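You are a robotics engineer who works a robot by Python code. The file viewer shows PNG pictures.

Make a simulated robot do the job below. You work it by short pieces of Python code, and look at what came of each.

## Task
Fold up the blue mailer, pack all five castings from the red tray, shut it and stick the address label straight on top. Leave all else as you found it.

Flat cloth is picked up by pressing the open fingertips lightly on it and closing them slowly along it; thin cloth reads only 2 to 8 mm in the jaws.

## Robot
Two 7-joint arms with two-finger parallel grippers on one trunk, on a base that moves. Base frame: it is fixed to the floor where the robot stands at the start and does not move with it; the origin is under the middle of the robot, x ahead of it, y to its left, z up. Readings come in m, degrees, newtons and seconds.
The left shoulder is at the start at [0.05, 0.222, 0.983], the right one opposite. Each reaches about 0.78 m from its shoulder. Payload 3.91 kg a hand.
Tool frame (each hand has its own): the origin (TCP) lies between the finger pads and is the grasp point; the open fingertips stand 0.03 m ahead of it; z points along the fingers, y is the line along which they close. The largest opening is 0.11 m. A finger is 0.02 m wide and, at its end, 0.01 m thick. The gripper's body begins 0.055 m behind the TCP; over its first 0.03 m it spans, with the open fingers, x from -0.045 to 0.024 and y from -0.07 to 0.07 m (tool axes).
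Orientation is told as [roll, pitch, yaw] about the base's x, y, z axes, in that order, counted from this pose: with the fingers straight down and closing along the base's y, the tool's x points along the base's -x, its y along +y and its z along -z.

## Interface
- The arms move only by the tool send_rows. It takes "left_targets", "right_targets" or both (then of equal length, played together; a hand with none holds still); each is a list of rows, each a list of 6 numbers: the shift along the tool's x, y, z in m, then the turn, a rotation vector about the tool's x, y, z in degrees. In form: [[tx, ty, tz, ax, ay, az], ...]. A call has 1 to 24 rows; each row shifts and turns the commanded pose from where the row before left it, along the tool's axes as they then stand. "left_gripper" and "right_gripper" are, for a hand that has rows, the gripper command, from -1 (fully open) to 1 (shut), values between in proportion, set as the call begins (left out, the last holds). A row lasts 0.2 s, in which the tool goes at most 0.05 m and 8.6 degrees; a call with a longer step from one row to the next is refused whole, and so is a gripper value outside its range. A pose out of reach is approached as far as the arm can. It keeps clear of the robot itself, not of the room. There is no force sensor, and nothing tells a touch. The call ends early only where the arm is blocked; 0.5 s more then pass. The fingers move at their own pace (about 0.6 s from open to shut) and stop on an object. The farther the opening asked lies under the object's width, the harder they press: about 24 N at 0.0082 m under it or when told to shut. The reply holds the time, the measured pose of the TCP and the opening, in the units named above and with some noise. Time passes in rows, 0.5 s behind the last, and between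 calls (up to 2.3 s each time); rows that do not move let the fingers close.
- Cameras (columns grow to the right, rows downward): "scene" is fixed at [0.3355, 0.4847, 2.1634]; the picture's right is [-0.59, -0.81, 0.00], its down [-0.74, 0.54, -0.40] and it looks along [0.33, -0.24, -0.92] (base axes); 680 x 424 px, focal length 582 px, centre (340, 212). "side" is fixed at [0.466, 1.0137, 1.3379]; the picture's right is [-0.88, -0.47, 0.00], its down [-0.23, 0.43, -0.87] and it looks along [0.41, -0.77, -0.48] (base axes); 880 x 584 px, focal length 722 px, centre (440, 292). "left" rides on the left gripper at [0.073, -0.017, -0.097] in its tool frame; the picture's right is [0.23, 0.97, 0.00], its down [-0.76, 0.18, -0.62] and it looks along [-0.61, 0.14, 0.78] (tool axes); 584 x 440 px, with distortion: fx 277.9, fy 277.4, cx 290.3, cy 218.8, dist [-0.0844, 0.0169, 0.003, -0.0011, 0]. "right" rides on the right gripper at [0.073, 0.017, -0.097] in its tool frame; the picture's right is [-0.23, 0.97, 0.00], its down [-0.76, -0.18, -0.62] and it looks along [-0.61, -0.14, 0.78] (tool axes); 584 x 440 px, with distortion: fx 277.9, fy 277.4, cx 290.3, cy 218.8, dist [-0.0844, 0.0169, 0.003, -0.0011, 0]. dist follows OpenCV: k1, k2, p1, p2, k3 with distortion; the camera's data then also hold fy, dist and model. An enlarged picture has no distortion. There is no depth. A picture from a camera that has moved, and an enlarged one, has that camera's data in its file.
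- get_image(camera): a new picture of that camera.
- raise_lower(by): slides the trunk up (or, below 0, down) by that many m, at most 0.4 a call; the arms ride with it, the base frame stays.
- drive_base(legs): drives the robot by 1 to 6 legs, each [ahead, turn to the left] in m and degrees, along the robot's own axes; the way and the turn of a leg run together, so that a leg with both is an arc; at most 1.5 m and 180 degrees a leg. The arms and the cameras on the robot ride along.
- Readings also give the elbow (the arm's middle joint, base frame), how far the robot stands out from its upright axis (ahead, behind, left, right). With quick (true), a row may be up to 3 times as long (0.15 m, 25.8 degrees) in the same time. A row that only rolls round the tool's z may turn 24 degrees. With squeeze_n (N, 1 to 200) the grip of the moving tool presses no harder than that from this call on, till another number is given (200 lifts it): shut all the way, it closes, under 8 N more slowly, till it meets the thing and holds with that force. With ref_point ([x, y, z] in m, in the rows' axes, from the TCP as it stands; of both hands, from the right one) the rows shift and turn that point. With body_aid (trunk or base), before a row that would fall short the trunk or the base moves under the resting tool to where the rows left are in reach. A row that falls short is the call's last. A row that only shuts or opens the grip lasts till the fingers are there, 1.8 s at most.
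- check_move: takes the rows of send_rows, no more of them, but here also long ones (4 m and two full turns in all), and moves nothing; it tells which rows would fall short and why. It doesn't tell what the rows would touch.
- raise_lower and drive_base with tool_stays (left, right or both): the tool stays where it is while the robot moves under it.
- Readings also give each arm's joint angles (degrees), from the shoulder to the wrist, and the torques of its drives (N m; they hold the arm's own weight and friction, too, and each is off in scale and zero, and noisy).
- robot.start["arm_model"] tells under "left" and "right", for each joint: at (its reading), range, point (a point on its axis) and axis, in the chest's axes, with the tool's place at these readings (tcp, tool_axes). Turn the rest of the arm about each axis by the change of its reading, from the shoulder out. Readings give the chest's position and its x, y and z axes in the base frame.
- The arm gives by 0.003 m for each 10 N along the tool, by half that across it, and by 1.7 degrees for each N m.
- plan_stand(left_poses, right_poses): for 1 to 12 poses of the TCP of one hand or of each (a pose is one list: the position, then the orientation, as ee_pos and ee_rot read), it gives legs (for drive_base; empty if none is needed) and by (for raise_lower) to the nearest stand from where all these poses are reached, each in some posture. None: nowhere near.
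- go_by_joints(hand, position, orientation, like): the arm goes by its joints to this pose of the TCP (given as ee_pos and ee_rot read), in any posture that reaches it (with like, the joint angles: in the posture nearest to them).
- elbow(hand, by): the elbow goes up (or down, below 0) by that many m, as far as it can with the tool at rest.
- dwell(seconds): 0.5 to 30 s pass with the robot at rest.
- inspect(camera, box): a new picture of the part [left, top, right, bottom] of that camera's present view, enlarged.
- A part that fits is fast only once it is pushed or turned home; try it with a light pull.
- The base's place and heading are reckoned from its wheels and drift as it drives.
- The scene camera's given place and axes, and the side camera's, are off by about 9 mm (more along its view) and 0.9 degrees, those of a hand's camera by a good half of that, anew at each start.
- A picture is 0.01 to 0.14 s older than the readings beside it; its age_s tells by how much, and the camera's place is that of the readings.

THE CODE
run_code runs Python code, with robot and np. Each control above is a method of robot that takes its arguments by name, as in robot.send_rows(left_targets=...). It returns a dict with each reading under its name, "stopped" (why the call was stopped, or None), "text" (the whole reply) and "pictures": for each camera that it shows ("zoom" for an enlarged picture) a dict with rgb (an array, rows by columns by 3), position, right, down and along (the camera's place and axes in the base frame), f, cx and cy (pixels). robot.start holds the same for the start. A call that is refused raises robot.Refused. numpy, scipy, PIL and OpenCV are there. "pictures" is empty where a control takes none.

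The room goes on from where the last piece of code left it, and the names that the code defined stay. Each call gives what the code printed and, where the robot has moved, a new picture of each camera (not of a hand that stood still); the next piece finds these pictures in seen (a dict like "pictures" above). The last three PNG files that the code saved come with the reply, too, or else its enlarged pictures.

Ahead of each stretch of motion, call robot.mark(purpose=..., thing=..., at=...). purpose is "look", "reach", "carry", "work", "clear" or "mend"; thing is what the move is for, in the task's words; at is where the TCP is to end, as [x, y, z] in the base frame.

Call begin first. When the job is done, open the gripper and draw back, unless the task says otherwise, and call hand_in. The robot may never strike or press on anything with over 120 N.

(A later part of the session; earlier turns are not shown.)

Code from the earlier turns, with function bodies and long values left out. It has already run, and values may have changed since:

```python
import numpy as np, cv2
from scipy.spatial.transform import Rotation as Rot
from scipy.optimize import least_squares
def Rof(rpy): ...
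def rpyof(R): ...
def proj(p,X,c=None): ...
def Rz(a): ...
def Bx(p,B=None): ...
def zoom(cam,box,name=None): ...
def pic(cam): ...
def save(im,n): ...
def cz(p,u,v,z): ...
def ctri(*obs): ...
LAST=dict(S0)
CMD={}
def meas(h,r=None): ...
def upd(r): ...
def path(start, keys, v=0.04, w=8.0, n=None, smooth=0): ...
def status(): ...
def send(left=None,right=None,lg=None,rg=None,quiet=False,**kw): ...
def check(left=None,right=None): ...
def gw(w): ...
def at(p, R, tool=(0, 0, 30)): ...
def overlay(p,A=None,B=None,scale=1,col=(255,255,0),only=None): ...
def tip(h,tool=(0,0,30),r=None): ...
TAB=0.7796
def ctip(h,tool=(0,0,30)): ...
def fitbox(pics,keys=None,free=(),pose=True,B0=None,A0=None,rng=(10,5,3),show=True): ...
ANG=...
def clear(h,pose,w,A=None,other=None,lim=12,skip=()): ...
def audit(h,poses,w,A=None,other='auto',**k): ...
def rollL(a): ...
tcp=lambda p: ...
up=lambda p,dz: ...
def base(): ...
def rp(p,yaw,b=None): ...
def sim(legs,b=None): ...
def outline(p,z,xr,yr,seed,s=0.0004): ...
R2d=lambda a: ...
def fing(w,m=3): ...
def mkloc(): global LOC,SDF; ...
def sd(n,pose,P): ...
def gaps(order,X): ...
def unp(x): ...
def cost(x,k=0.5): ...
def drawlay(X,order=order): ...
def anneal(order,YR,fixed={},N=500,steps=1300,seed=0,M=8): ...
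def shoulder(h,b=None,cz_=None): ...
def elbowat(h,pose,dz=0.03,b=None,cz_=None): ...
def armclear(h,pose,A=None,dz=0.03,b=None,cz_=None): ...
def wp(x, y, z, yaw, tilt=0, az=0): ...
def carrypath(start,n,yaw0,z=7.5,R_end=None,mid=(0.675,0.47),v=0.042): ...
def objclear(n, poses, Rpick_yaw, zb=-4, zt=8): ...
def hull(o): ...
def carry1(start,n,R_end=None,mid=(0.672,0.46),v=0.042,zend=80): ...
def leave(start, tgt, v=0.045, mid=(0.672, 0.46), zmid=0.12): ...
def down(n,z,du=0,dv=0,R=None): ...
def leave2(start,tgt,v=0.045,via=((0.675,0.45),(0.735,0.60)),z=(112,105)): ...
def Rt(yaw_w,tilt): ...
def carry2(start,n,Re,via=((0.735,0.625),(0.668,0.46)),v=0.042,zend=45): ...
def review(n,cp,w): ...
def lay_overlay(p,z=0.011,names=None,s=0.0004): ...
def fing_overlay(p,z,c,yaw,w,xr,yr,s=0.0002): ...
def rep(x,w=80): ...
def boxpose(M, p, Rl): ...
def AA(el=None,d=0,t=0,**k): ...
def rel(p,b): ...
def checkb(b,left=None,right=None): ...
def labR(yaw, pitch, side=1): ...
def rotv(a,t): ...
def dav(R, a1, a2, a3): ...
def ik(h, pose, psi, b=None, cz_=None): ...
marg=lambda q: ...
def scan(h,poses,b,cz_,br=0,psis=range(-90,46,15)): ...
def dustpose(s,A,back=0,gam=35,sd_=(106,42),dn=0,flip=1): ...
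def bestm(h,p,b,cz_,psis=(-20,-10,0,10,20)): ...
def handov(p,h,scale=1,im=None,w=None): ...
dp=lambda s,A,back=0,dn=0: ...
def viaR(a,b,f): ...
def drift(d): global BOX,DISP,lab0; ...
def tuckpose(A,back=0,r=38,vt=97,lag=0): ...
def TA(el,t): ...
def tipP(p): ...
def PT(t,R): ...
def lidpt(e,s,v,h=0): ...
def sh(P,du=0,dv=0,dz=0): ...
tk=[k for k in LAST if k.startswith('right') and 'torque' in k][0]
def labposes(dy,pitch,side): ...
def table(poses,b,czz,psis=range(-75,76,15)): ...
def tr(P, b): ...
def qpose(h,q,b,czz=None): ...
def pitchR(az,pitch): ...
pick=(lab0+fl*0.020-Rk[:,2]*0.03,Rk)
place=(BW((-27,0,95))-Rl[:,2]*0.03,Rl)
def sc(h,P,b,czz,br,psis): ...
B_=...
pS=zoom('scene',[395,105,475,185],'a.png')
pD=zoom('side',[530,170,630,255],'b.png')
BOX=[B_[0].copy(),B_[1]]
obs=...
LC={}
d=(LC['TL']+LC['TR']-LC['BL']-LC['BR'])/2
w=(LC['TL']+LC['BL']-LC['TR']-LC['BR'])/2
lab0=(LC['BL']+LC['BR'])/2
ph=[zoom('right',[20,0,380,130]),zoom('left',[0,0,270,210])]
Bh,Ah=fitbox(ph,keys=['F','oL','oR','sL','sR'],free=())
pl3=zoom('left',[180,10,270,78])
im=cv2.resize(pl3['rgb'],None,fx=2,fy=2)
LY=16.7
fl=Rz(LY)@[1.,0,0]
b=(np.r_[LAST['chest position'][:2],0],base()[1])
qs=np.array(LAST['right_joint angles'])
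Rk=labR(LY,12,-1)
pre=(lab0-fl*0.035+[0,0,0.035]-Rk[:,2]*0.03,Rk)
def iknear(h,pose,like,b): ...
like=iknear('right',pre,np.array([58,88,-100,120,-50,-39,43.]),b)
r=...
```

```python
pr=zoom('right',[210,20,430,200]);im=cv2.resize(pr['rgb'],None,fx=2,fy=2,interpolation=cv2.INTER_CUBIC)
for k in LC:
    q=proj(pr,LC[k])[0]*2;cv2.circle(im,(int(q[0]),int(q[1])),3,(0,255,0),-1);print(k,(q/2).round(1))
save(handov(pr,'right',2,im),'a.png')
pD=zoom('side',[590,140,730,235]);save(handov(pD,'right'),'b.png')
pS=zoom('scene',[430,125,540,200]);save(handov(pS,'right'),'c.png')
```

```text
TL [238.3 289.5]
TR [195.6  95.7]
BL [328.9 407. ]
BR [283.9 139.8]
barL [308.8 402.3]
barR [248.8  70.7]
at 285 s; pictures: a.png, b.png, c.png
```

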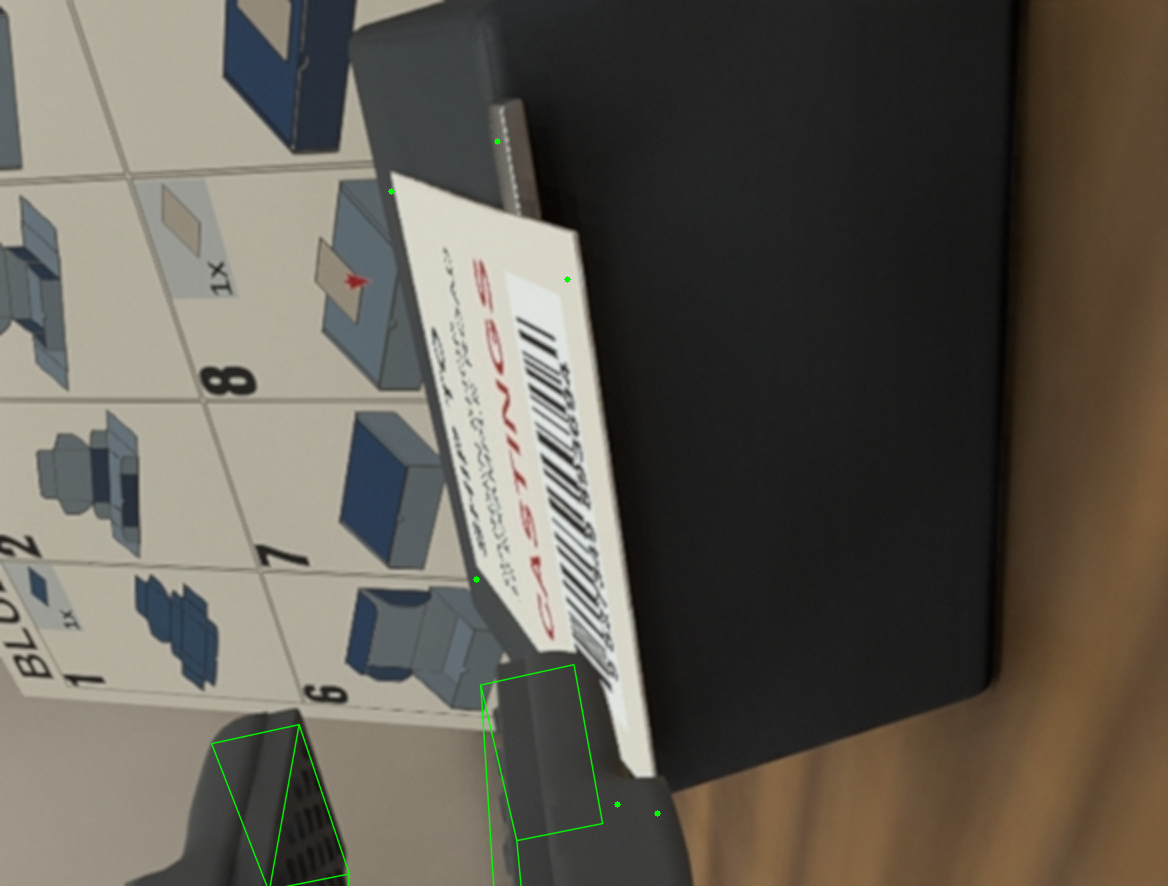

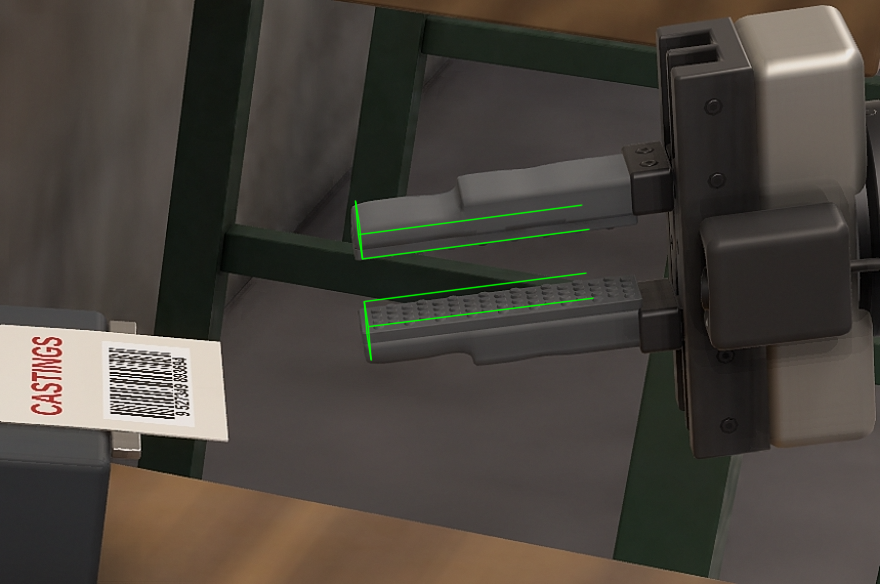

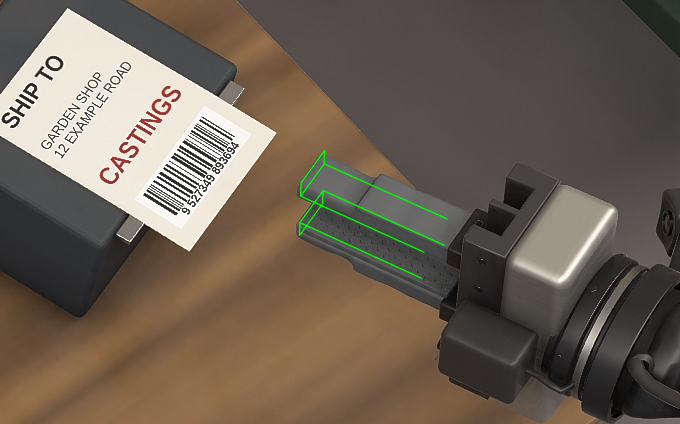

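```python
sl=Rz(LY)@[0,1.,0]
lab0=lab0-sl*0.001;lab0[2]=0.8545
def lp(a,z,pitch,s=0):
    R=labR(LY,pitch,-1);return (lab0+fl*a/1000+sl*s/1000+[0,0,z/1000]-R[:,2]*0.03,R)
Rp=[lp(-29,21,8),lp(-21,8,4),lp(-10,1.5,1),lp(3,0,0),lp(13,0,0),lp(18.5,0,0)]
check(None,Rp);audit('right',Rp,20,ANG,lim=20)
robot.mark(purpose='reach',thing='address label',at=[float(x) for x in Rp[-1][0]])
send(None,Rp)
pr=zoom('right',[190,40,410,220],'a.png');pD=zoom('side',[560,160,690,250],'b.png');pl=zoom('left',[205,15,305,90],'c.png')
```

```text
right every row is in reach
  right 1 f+/disp:32 f-/disp:34
  right 2 f+/disp:21 f-/disp:22
  right 3 f+/disp:8 f-/disp:11 body/table:18
  right 4 f+/disp:0 f-/disp:8 body/table:18
  right 5 f+/disp:0 f-/disp:8 body/table:18
  > right joints allow a turn about the tool's z of: [110.0, -230.0]
left box mm [-229.2  181.6  107. ] err [-0.4 -0.1 -0.1] rot err 0.1 w 9.9 q [ 35  56 -55  82 -20  71 -94]
right box mm [-154.  -431.5   76.2] err [ 0.9 -1.8  1.3] rot err 0.2 w 20.1 q [  57   77 -107  100  -66  -55   61]
chest [0.1304, 0.054, 1.1177] t 287.3
at 287 s; pictures: scene, right, side, a.png, b.png, c.png
```

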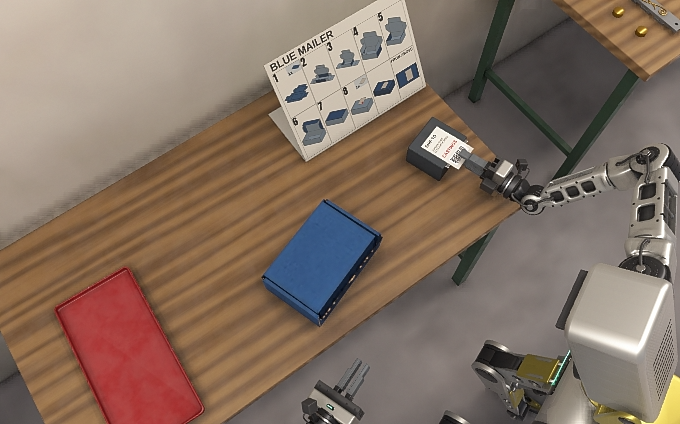

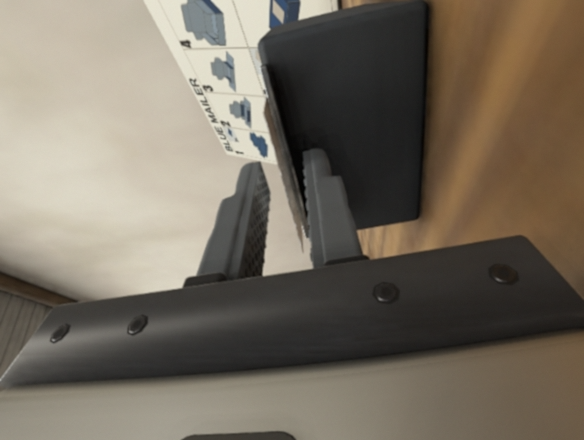

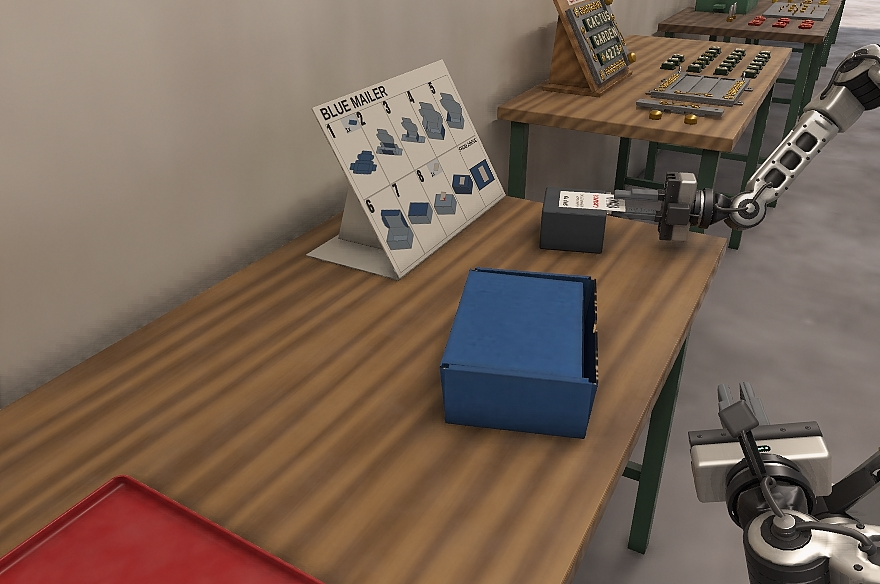

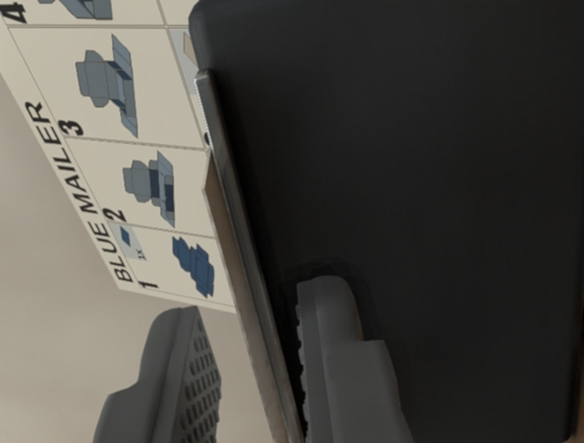

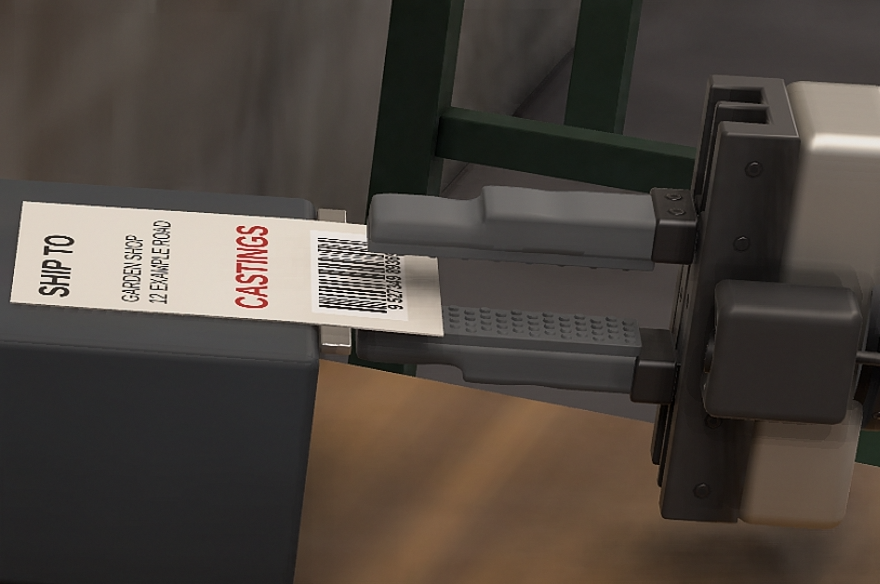

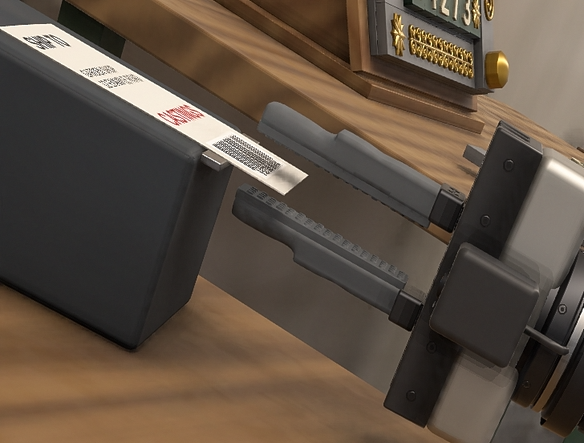

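```python
robot.mark(purpose='carry',thing='address label',at=[float(x) for x in place[0]])
P0=CMD['right']
send(None,[P0]*3,rg=1)
print(LAST[tk])
if LAST['right_width']<0.004:
    send(None,[lp(16,1.5,0),lp(11,4.5,0.8),lp(4,9,1.5),lp(-3,14,2)])
print(LAST[tk])
pr=zoom('right',[190,0,410,260],'a.png');pD=zoom('side',[530,160,690,265],'b.png');pl=zoom('left',[180,5,305,100],'c.png')
```

```text
> right joints allow a turn about the tool's z of: [110.0, -230.0]
left box mm [-229.3  181.6  107. ] err [-0.5 -0.  -0.1] rot err 0.1 w 9.9 q [ 35  56 -55  82 -20  71 -94]
right box mm [-154.  -431.5   76.5] err [ 0.9 -1.8  1.6] rot err 0.2 w 0.1 q [  57   77 -107  100  -66  -55   61]
chest [0.1303, 0.0541, 1.1177] t 288.3
[7.1, 5.01, 5.05, 0.57, -0.18, -0.78, -0.1]
  > right joints allow a turn about the tool's z of: [110.0, -230.0]
left box mm [-229.3  181.6  107. ] err [-0.5 -0.  -0.1] rot err 0.1 w 9.9 q [ 35  56 -55  82 -20  71 -94]
right box mm [-176.7 -428.6   88.8] err [-0.4  0.9 -1.1] rot err 0.2 w 0.1 q [  57   83 -106  107  -65  -53   57]
chest [0.1303, 0.054, 1.1177] t 289.5
[6.49, 5.5, 5.5, 1.1, -0.45, -0.8, 0.02]
at 290 s; pictures: scene, right, side, a.png, b.png, c.png
```

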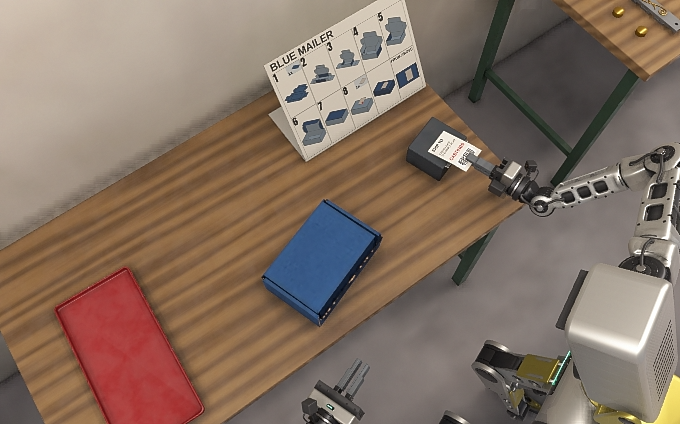

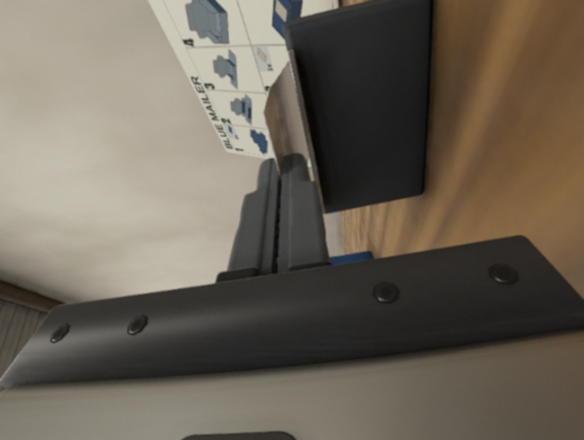

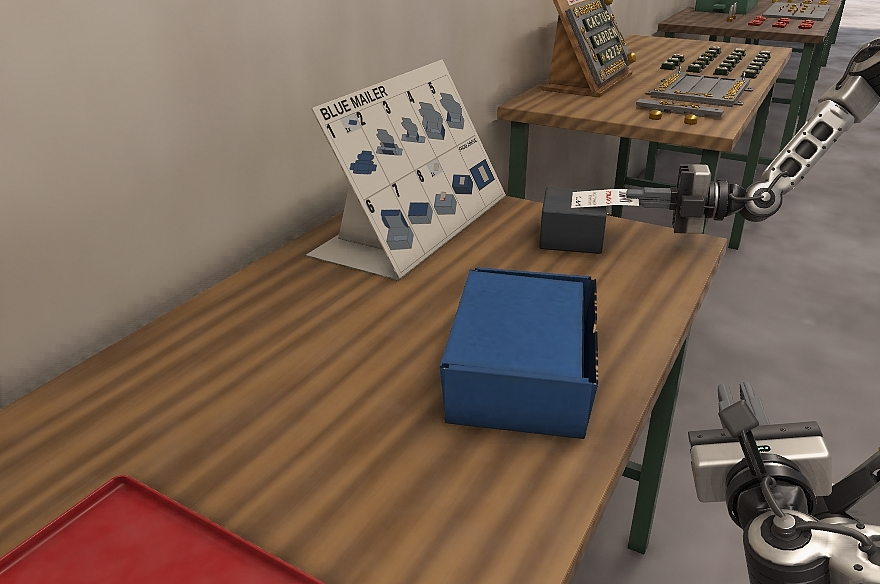

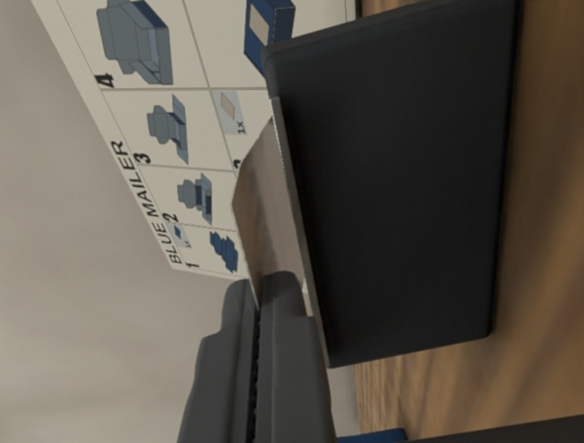

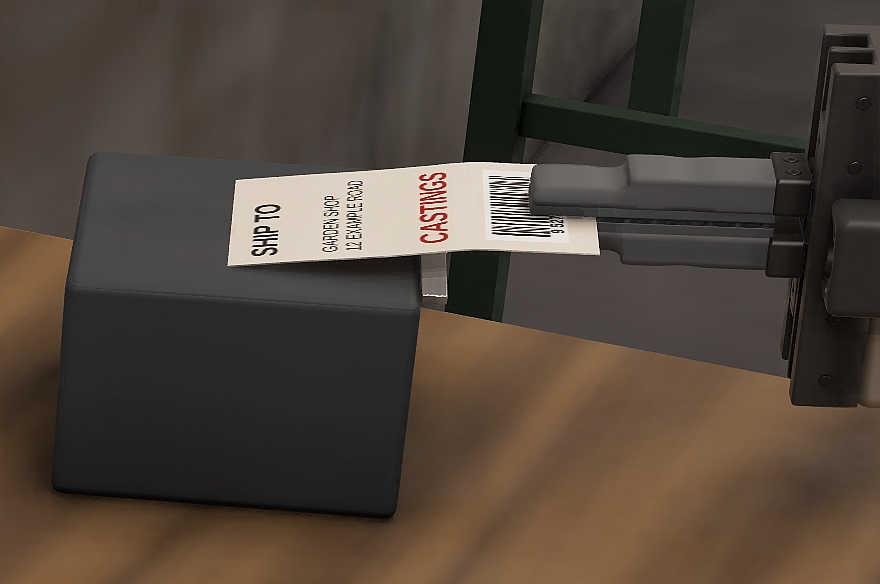

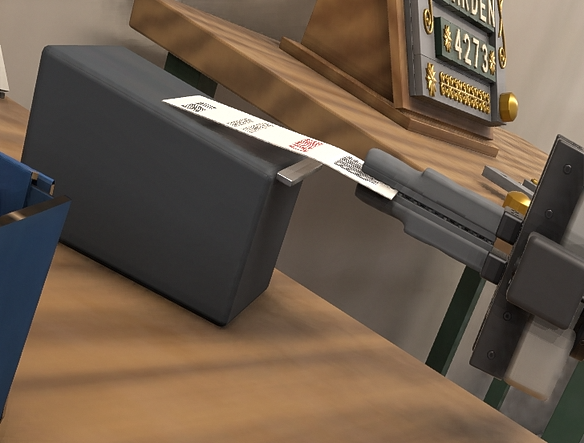

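```python
def lidz(u): return float(np.interp(u,[lidpt(-2,158,0)[0],lidpt(-2,0,0)[0]],[lidpt(-2,158,0)[2],lidpt(-2,0,0)[2]]))
print(lidpt(-2,0,0),lidpt(-2,79.25,0),lidpt(-2,158.5,0))
def rpose(u,v,z,pitch,dy=0): return at((u,v,z),labR(BOX[1]+dy,pitch,-1))
t0=ctip('right');print(t0)
Rk=[rpose(t0[0]-8,t0[1]+15,122,2,-0.7),rpose(-115,-300,142,4),rpose(-50,-110,142,6),rpose(-29,0,135,8)]
Rp=path(CMD['right'],Rk,v=0.036,smooth=10)
RLp=pitchR(BOX[1]-35,55)
Lk=[at((-150,165,170),Rot.from_matrix(CMD['left'][1]).as_matrix()@Rot.from_rotvec(Rot.from_matrix(CMD['left'][1].T@RLp).as_rotvec()*0.35).as_matrix()),at((25,115,205),RLp)]
Lp=path(CMD['left'],Lk,n=len(Rp),smooth=10)
print(len(Rp));check(Lp,Rp)
audit('right',Rp,0,ANG,other=[(p,16) for p in Lp],lim=25);audit('left',Lp,16,ANG,other=None,lim=25)
b=(np.r_[LAST['chest position'][:2],0],base()[1])
scan('right',Rp[::3]+[Rp[-1],rpose(-28,0,91,12)],b,1.117,1,range(-30,46,15))
scan('left',Lp[::3]+[Lp[-1],at((47,0,80),RLp,(-10,0,30)),at((-30,0,78),RLp,(-10,0,30))],b,1.117,0,range(-30,46,15))
```

```text
[89.2362  0.     80.5574] [10.0345  0.     77.7917] [-69.1672   0.      75.0259]
[-146.3952 -429.8568   88.9   ]
14
left every row is in reach
right every row is in reach
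  right 0 f+/disp:36 f-/disp:45
  right 1 f+/disp:42
  right 2 f+/disp:46
 0   29  29  29  29  17   2 (array([-24,  43,  12, 114, -28, -11, -18]), array([ 0.25, -0.36,  0.91]))
 1   22  22  22  22   4  -2 (array([ -8,  49, -12, 121, -30, -33, -15]), array([ 0.32, -0.35,  0.92]))
 2   25  25  25  25   9  -4 (array([ 21,  47, -44, 118, -31, -53, -12]), array([ 0.4 , -0.31,  0.92]))
 3   36  36  36  30  15   3 (array([ 41,  33, -65, 108, -30, -65,  -9]), array([ 0.46, -0.22,  0.93]))
 4   39  38  35  31  19   8 (array([ 51,  16, -74,  93, -28, -72,  -7]), array([ 0.49, -0.13,  0.94]))
 5   33  34  33  30  20   9 (array([ 63,  12, -89,  86, -19, -76,   4]), array([ 0.51, -0.09,  0.98]))
 6   32  33  32  29  18   7 (array([ 61,  11, -90,  82, -18, -73,   6]), array([ 0.51, -0.09,  0.97]))
 0   41  47  51  47  20   0 (array([ 48,  61, -70,  85, -14,  63, -95]), array([0.14, 0.56, 1.01]))
 1   50  53  53  37  10   1 (array([ 44,  59, -49,  91, -41,  57, -63]), array([0.14, 0.56, 1.01]))
 2   53  54  54  33  10   8 (array([ 61,  56, -60,  90, -59,  51, -40]), array([0.18, 0.56, 1.04]))
 3   50  60  57  35  16   0 (array([ 75,  46, -68,  83, -80,  55, -17]), array([0.24, 0.54, 1.07]))
 4   42  51  55  39  22   7 (array([ 94,  32, -90,  67, -82,  55,  -5]), array([0.31, 0.5 , 1.14]))
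 5   40  47  48  40  24   9 (array([ 95,  26, -90,  59, -85,  60,  -3]), array([0.33, 0.48, 1.14]))
 6   20  22  22  21  20  11 (array([ 83,   0, -92,  30, -87,  48,  -8]), array([0.39, 0.35, 1.08]))
 7   36  39  40  38  25  11 (array([  83,   17,  -93,   70, -107,   50,   22]), array([0.36, 0.44, 1.08]))
at 290 s; pictures: scene, side
```

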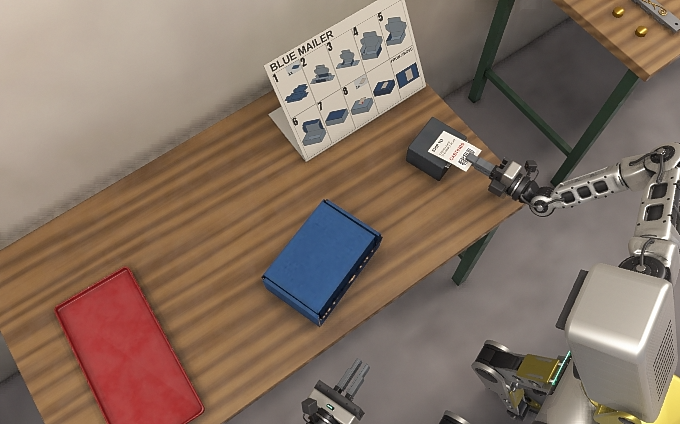

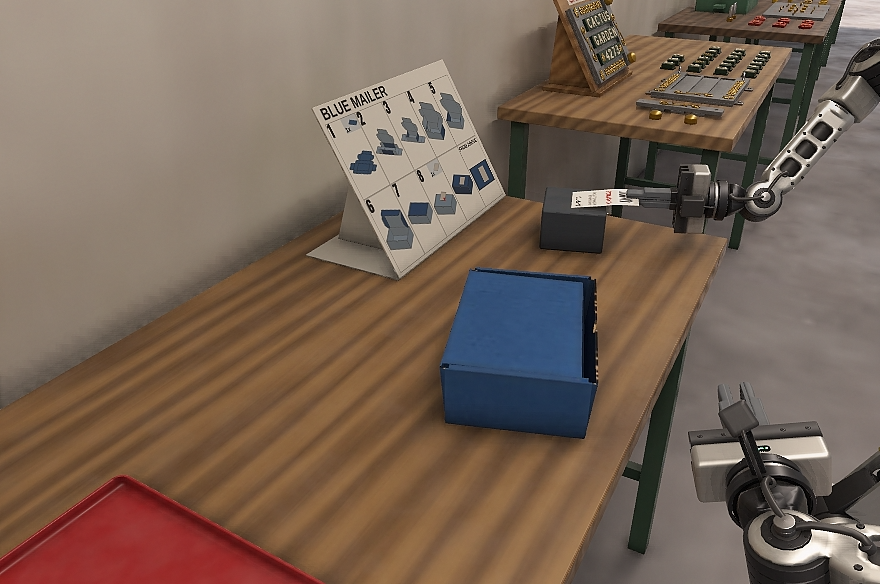

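```python
Rk=[rpose(t0[0]-8,t0[1]+15,124,2,-0.7),rpose(-115,-300,148,2),rpose(-50,-110,150,3),rpose(-29,0,142,4)]
Rp=path(CMD['right'],Rk,v=0.034,smooth=10)
Lp=path(CMD['left'],Lk,n=len(Rp),smooth=10)
robot.mark(purpose='carry',thing='address label',at=[float(x) for x in rpose(-28,0,89,12)[0]])
send(Lp,Rp,lg=gw(24))
pD=zoom('side',[430,210,660,400],'a.png');pS=zoom('scene',[255,190,400,335],'b.png');pl=pic('left');save(cv2.resize(pl['rgb'],None,fx=2,fy=2,interpolation=cv2.INTER_CUBIC),'c.png')
```

```text
> left joints allow a turn about the tool's z of: [160.0, -170.0] | right joints allow a turn about the tool's z of: [200.0, -220.0]
left box mm [  8.1 126.9 230.9] err [-2.8  2.1  1.3] rot err 0.2 w 23.8 q [ 94  26 -88  59 -86  60  -4]
right box mm [-57.6  -1.7 143.8] err [ 1.3 -1.7 -0.3] rot err 0.3 w 0.1 q [ 67  12 -95  86 -21 -78  10]
chest [0.1288, 0.0539, 1.1172] t 293.5
at 294 s; pictures: scene, right, left, side, a.png, b.png, c.png
```

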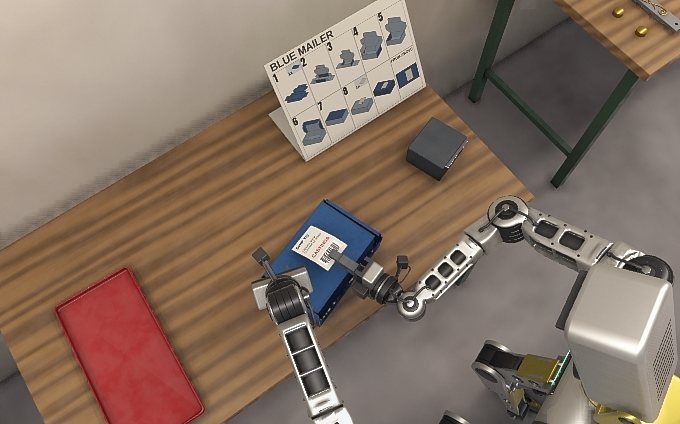

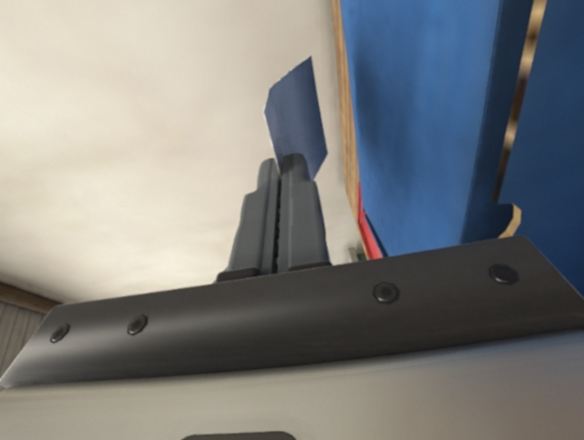

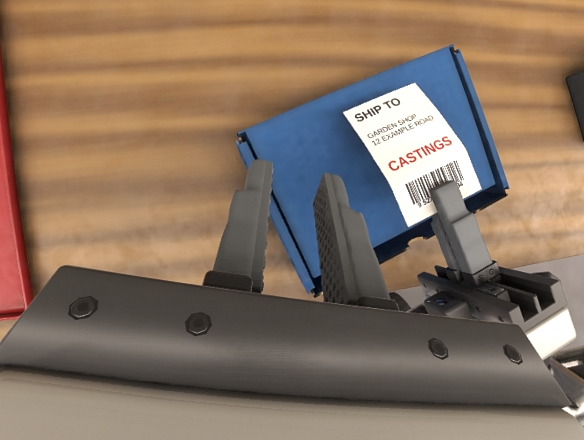

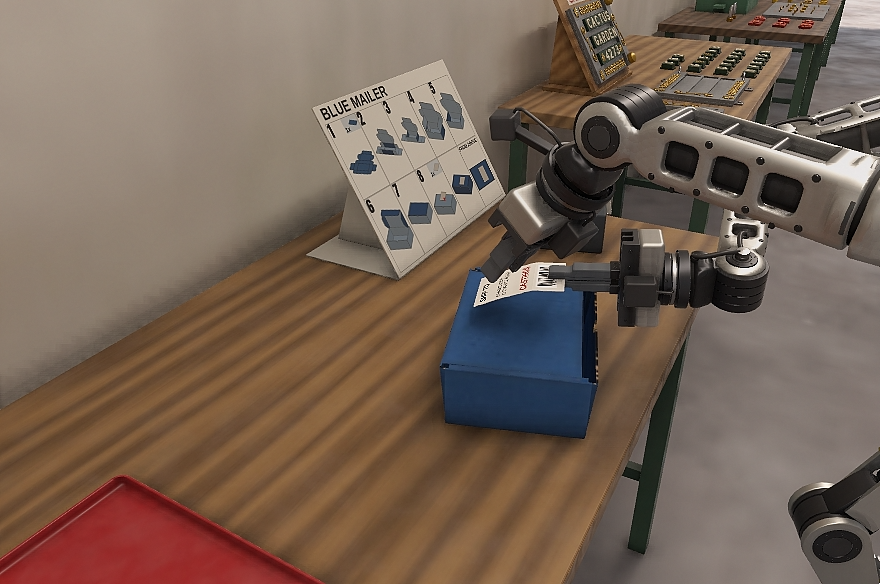

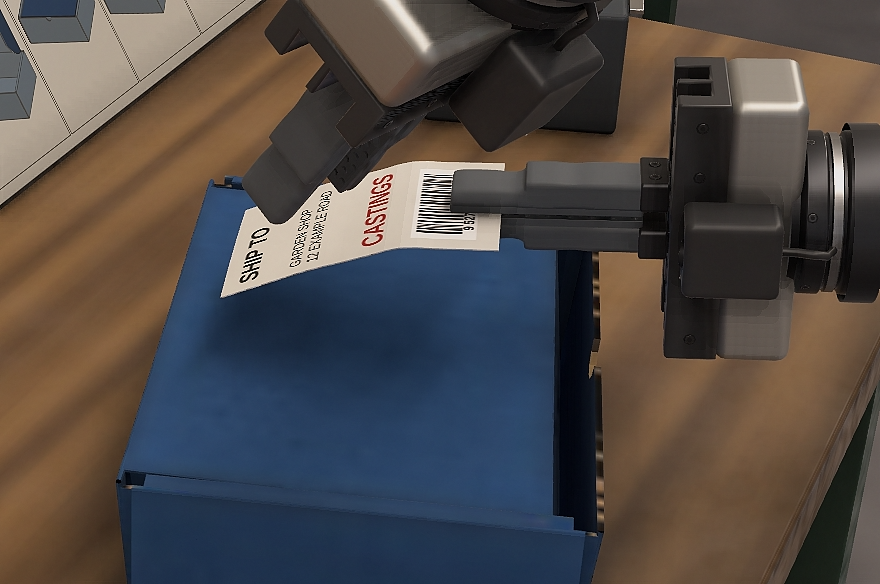

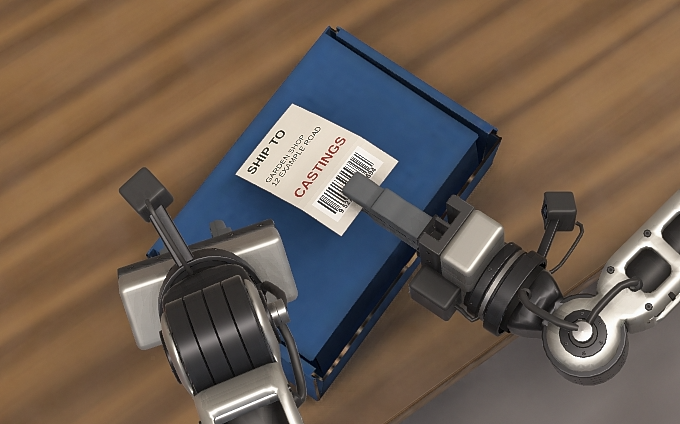

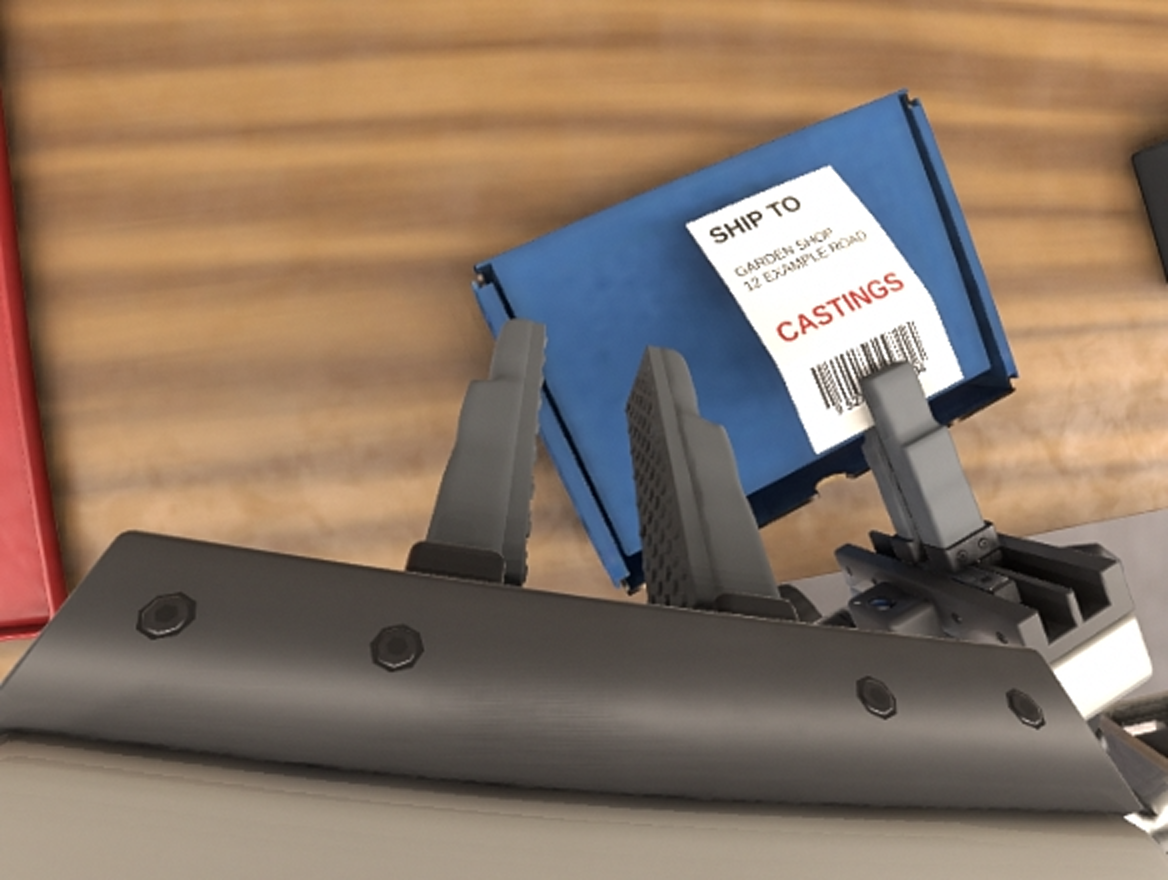

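```python
tb=lambda X:((Bx(X)-[0,0,TAB])*1000)
o={'TL':[(pS,235,175),(pD,221,297),(pl,343,111)],'TR':[(pS,292,103),(pl,415.5,83)],'BL':[(pS,341,236),(pD,499,250),(pl,408.5,226.5)],'BR':[(pS,398,161),(pD,504,163),(pl,481,188)]}
for k,v in o.items():
    X,e=ctri(*v);s='' 
    if len(v)==3: s=tb(ctri(*v[:2])[0]).round(1)
    print(k,tb(X).round(1),(e*1000).round(1),s)
pl4=zoom('left',[225,30,525,310])
for pcs in([pl4],[pS,pD]): fitbox(pcs,keys=['lid','F','B','oL','oR','sL','sR'],free=())
save(overlay(pl4,ANG,BOX,2,only=['lid','F','sL','sR']),'a.png');save(overlay(pS,ANG,BOX,2,only=['lid','F','sL','sR']),'b.png')
print(tip('right').round(1))
```

```text
TL [ 60.9  37.6 111. ] [0.8 0.4 1.1] [ 61.5  37.1 110.8]
TR [ 60.1 -39.1 109.6] [2. 2.] 
BL [-46.2  38.  143.7] [1.2 1.  1.6] [-45.3  36.8 142.2]
BR [-46.  -37.7 142.6] [1.3 0.7 1.7] [-45.3 -39.  141.9]
fit [0.7388 0.2694] 17.57 {} n [156] med 0.30
fit [0.744  0.2666] 17.5 {} n [149, 105] med 0.43
[-27.7  -1.7 141.8]
at 294 s; pictures: a.png, b.png
```

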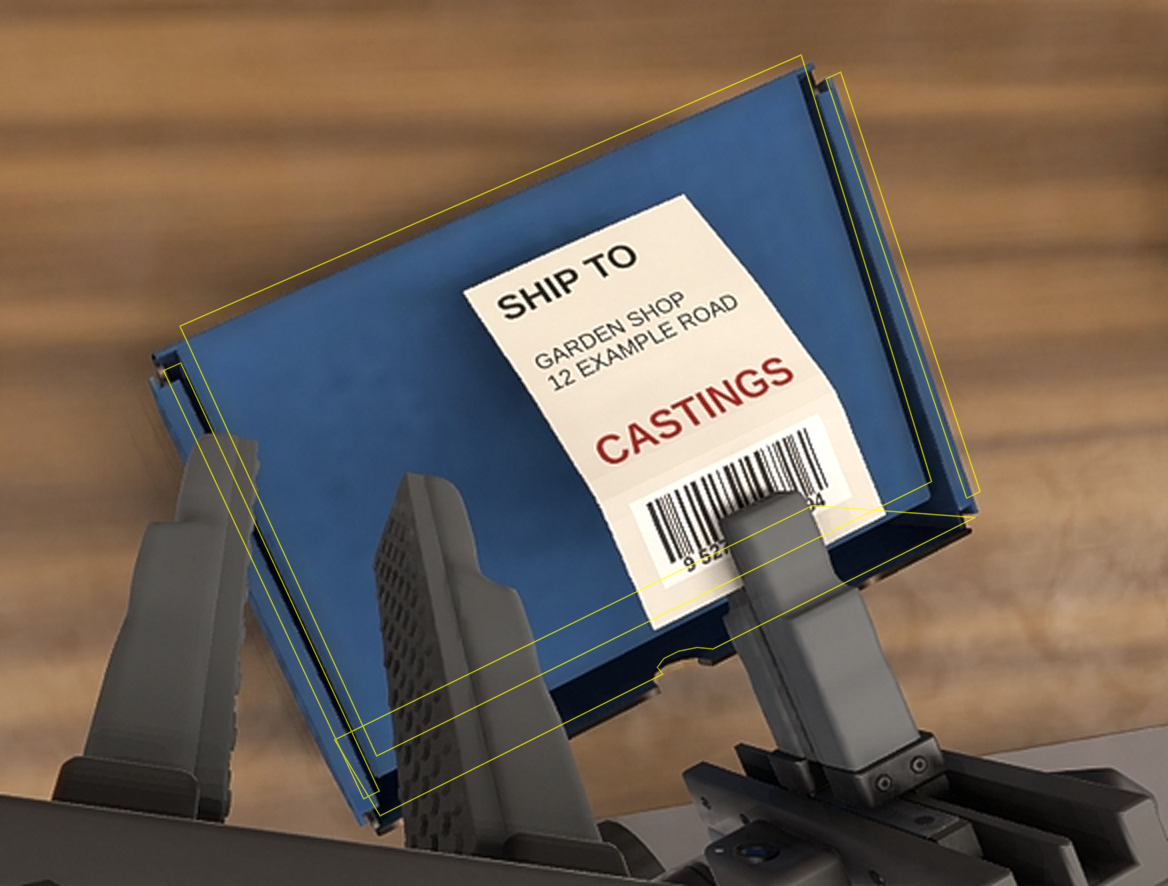

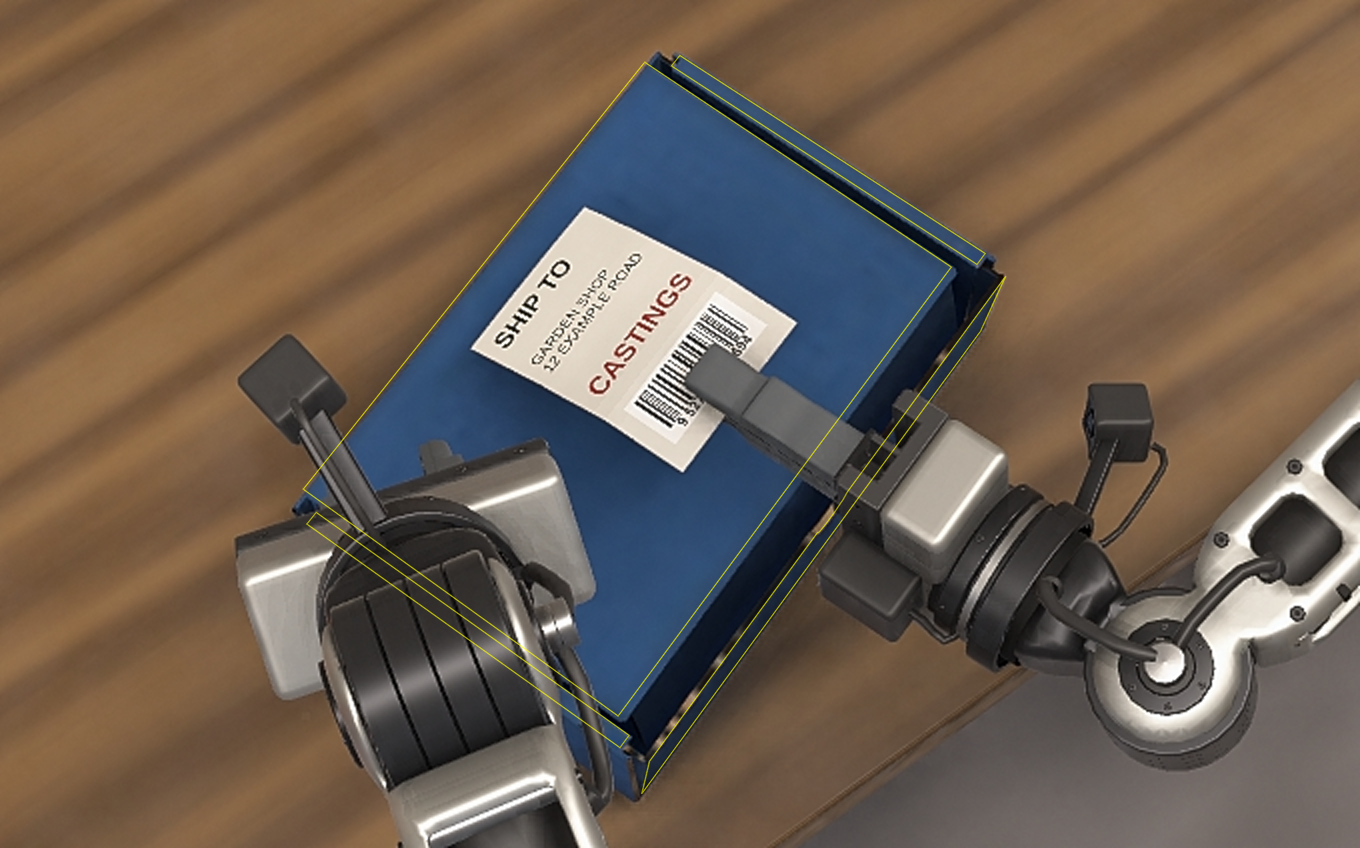

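```python
Rp=[rpose(*k) for k in[(-27.5,0.8,134,4.5),(-25,0.8,124,5),(-23.8,0.8,116.5,5.7),(-23.8,0.8,112,6.3),(-26.5,0.8,106,7.5),(-29,0.8,99,9),(-30.3,0.8,93,10.3),(-30.7,0.8,89.5,11)]]
def lpress(u,v,h): return at((u,v,lidz(u)+h),RLp,(-10,0,30))
Lp=path(CMD['left'],[lpress(42,35,75),lpress(46,1,22)],n=len(Rp),smooth=12)
check(Lp,Rp)
audit('right',Rp,0,ANG,other=[(p,24) for p in Lp],lim=12)
robot.mark(purpose='carry',thing='address label',at=[float(x) for x in Rp[-1][0]])
send(Lp,Rp)
print(tip('right').round(1),tip('left',(-10,0,30)).round(1))
pD=zoom('side',[440,245,620,385],'a.png');pl=zoom('left',[130,30,530,330],'b.png');pr=zoom('right',[190,20,410,240],'c.png')
```

```text
left every row is in reach
right every row is in reach
  right 6 f+/F:10 f+/lid:7 f+/tuck:12
  right 7 f+/F:7 f+/lid:3 f+/tuck:9
  > left joints allow a turn about the tool's z of: [160.0, -180.0] | right joints allow a turn about the tool's z of: [200.0, -220.0]
left box mm [ 35.3   4.5 132.3] err [-3.3 -1.6  0.9] rot err 0.2 w 23.8 q [ 85   0 -90  33 -89  51  -6]
right box mm [-60.    0.9  93.3] err [ 0.2  0.1 -1.9] rot err 0.2 w 0.1 q [ 64  10 -96  81 -17 -75  11]
chest [0.1287, 0.0524, 1.1179] t 295.6
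[-30.5   0.8  87.6] [ 42.7  -0.7 102. ]
at 296 s; pictures: scene, right, left, side, a.png, b.png, c.png
```

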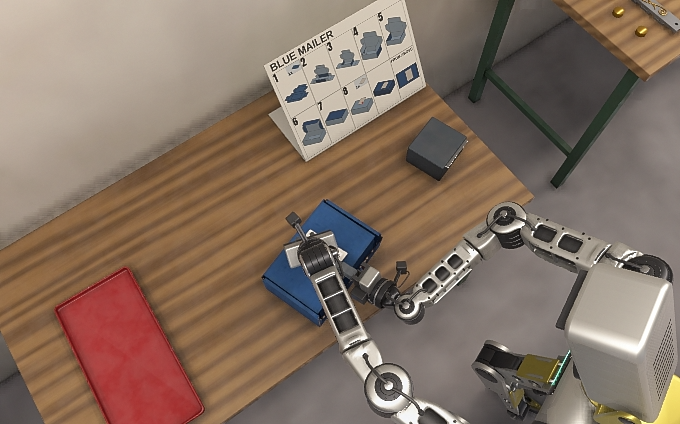

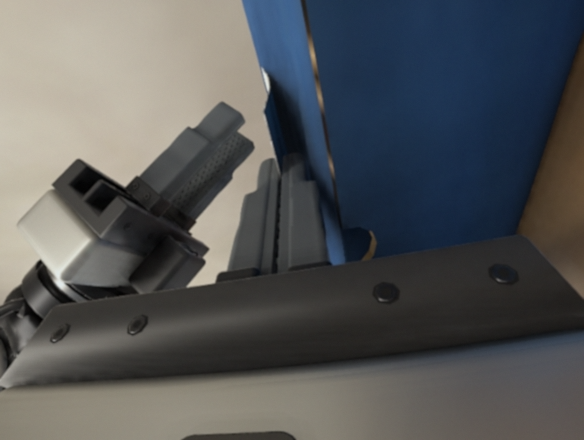

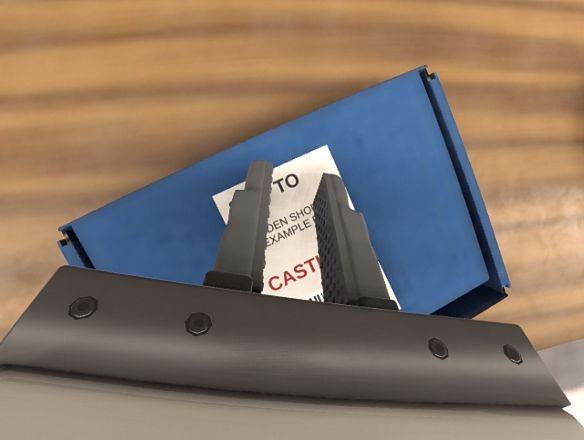

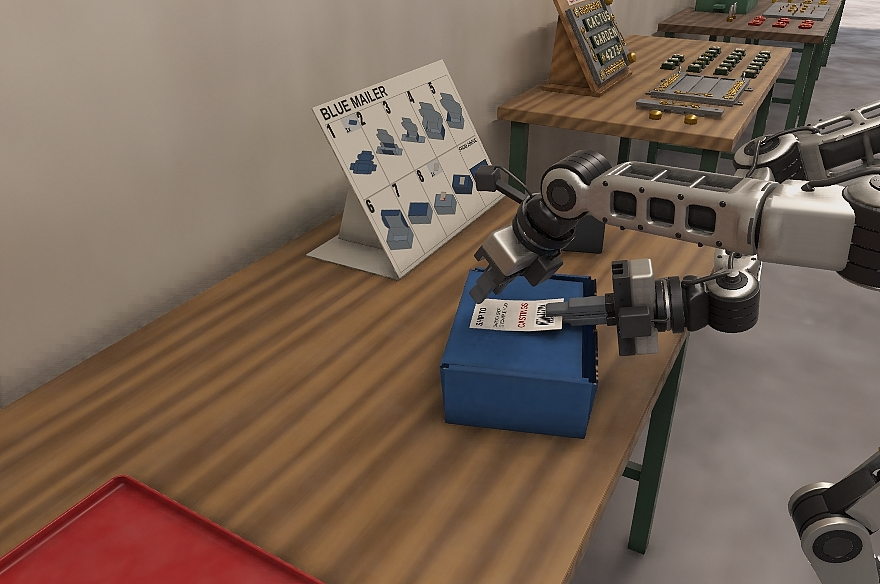

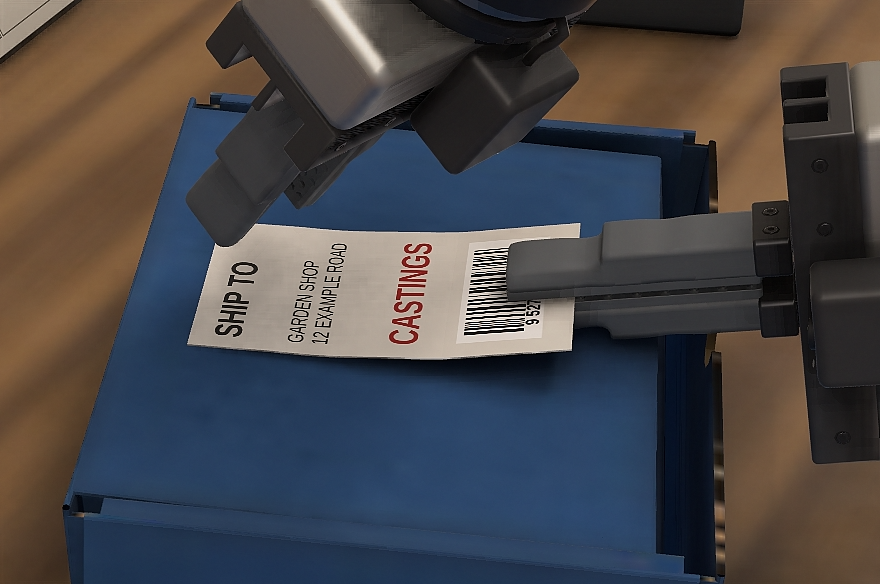

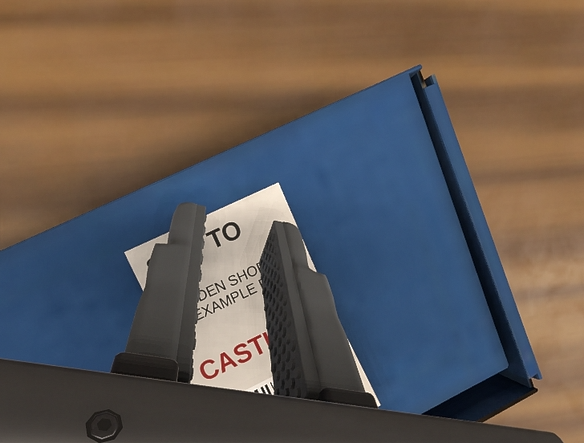

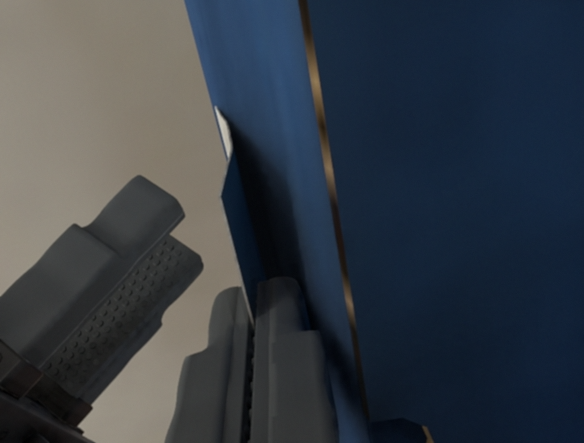

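```python
def onlid(p,x,y,h=0.6):
    z=79
    for _ in range(4): X=tb(cz(p,x,y,TAB+z/1000));z=lidz(X[0])+h
    return X.round(1)
print('side TL',onlid(pD,187,345),'BL',tb(cz(pD,571,350,TAB+0.091)).round(1),'BR',tb(cz(pD,580,222,TAB+0.091)).round(1))
print('side lid FR',onlid(pD,661,156,0))
pf=pic('left')
a,b_=onlid(pf,213,196),onlid(pf,327,145);print('left',a,b_,np.degrees(np.arctan2(b_[0]-a[0],a[1]-b_[1])))
h1,h2=onlid(pf,66,227,0),onlid(pf,418,68,0);print('hinge',h1,h2,np.degrees(np.arctan2(h2[0]-h1[0],h1[1]-h2[1])))
print('lid FR',onlid(pf,488,281,0))
pz=zoom('scene',[270,195,390,315],'a.png')
save(handov(pD,'left'),'b.png')
```

```text
side TL [66.1 37.7 80.3] BL [-46.3  38.1  91. ] BR [-46.6 -38.6  91. ]
side lid FR [ -72.5 -117.6   75. ]
left [64.4 39.  80.3] [ 63.9 -36.9  80.3] -0.37743709301198985
hinge [ 84.8 123.8  80.4] [  86.1 -114.7   80.4] 0.312300946426905
lid FR [ -75.2 -113.2   75. ]
at 296 s; pictures: a.png, b.png
```

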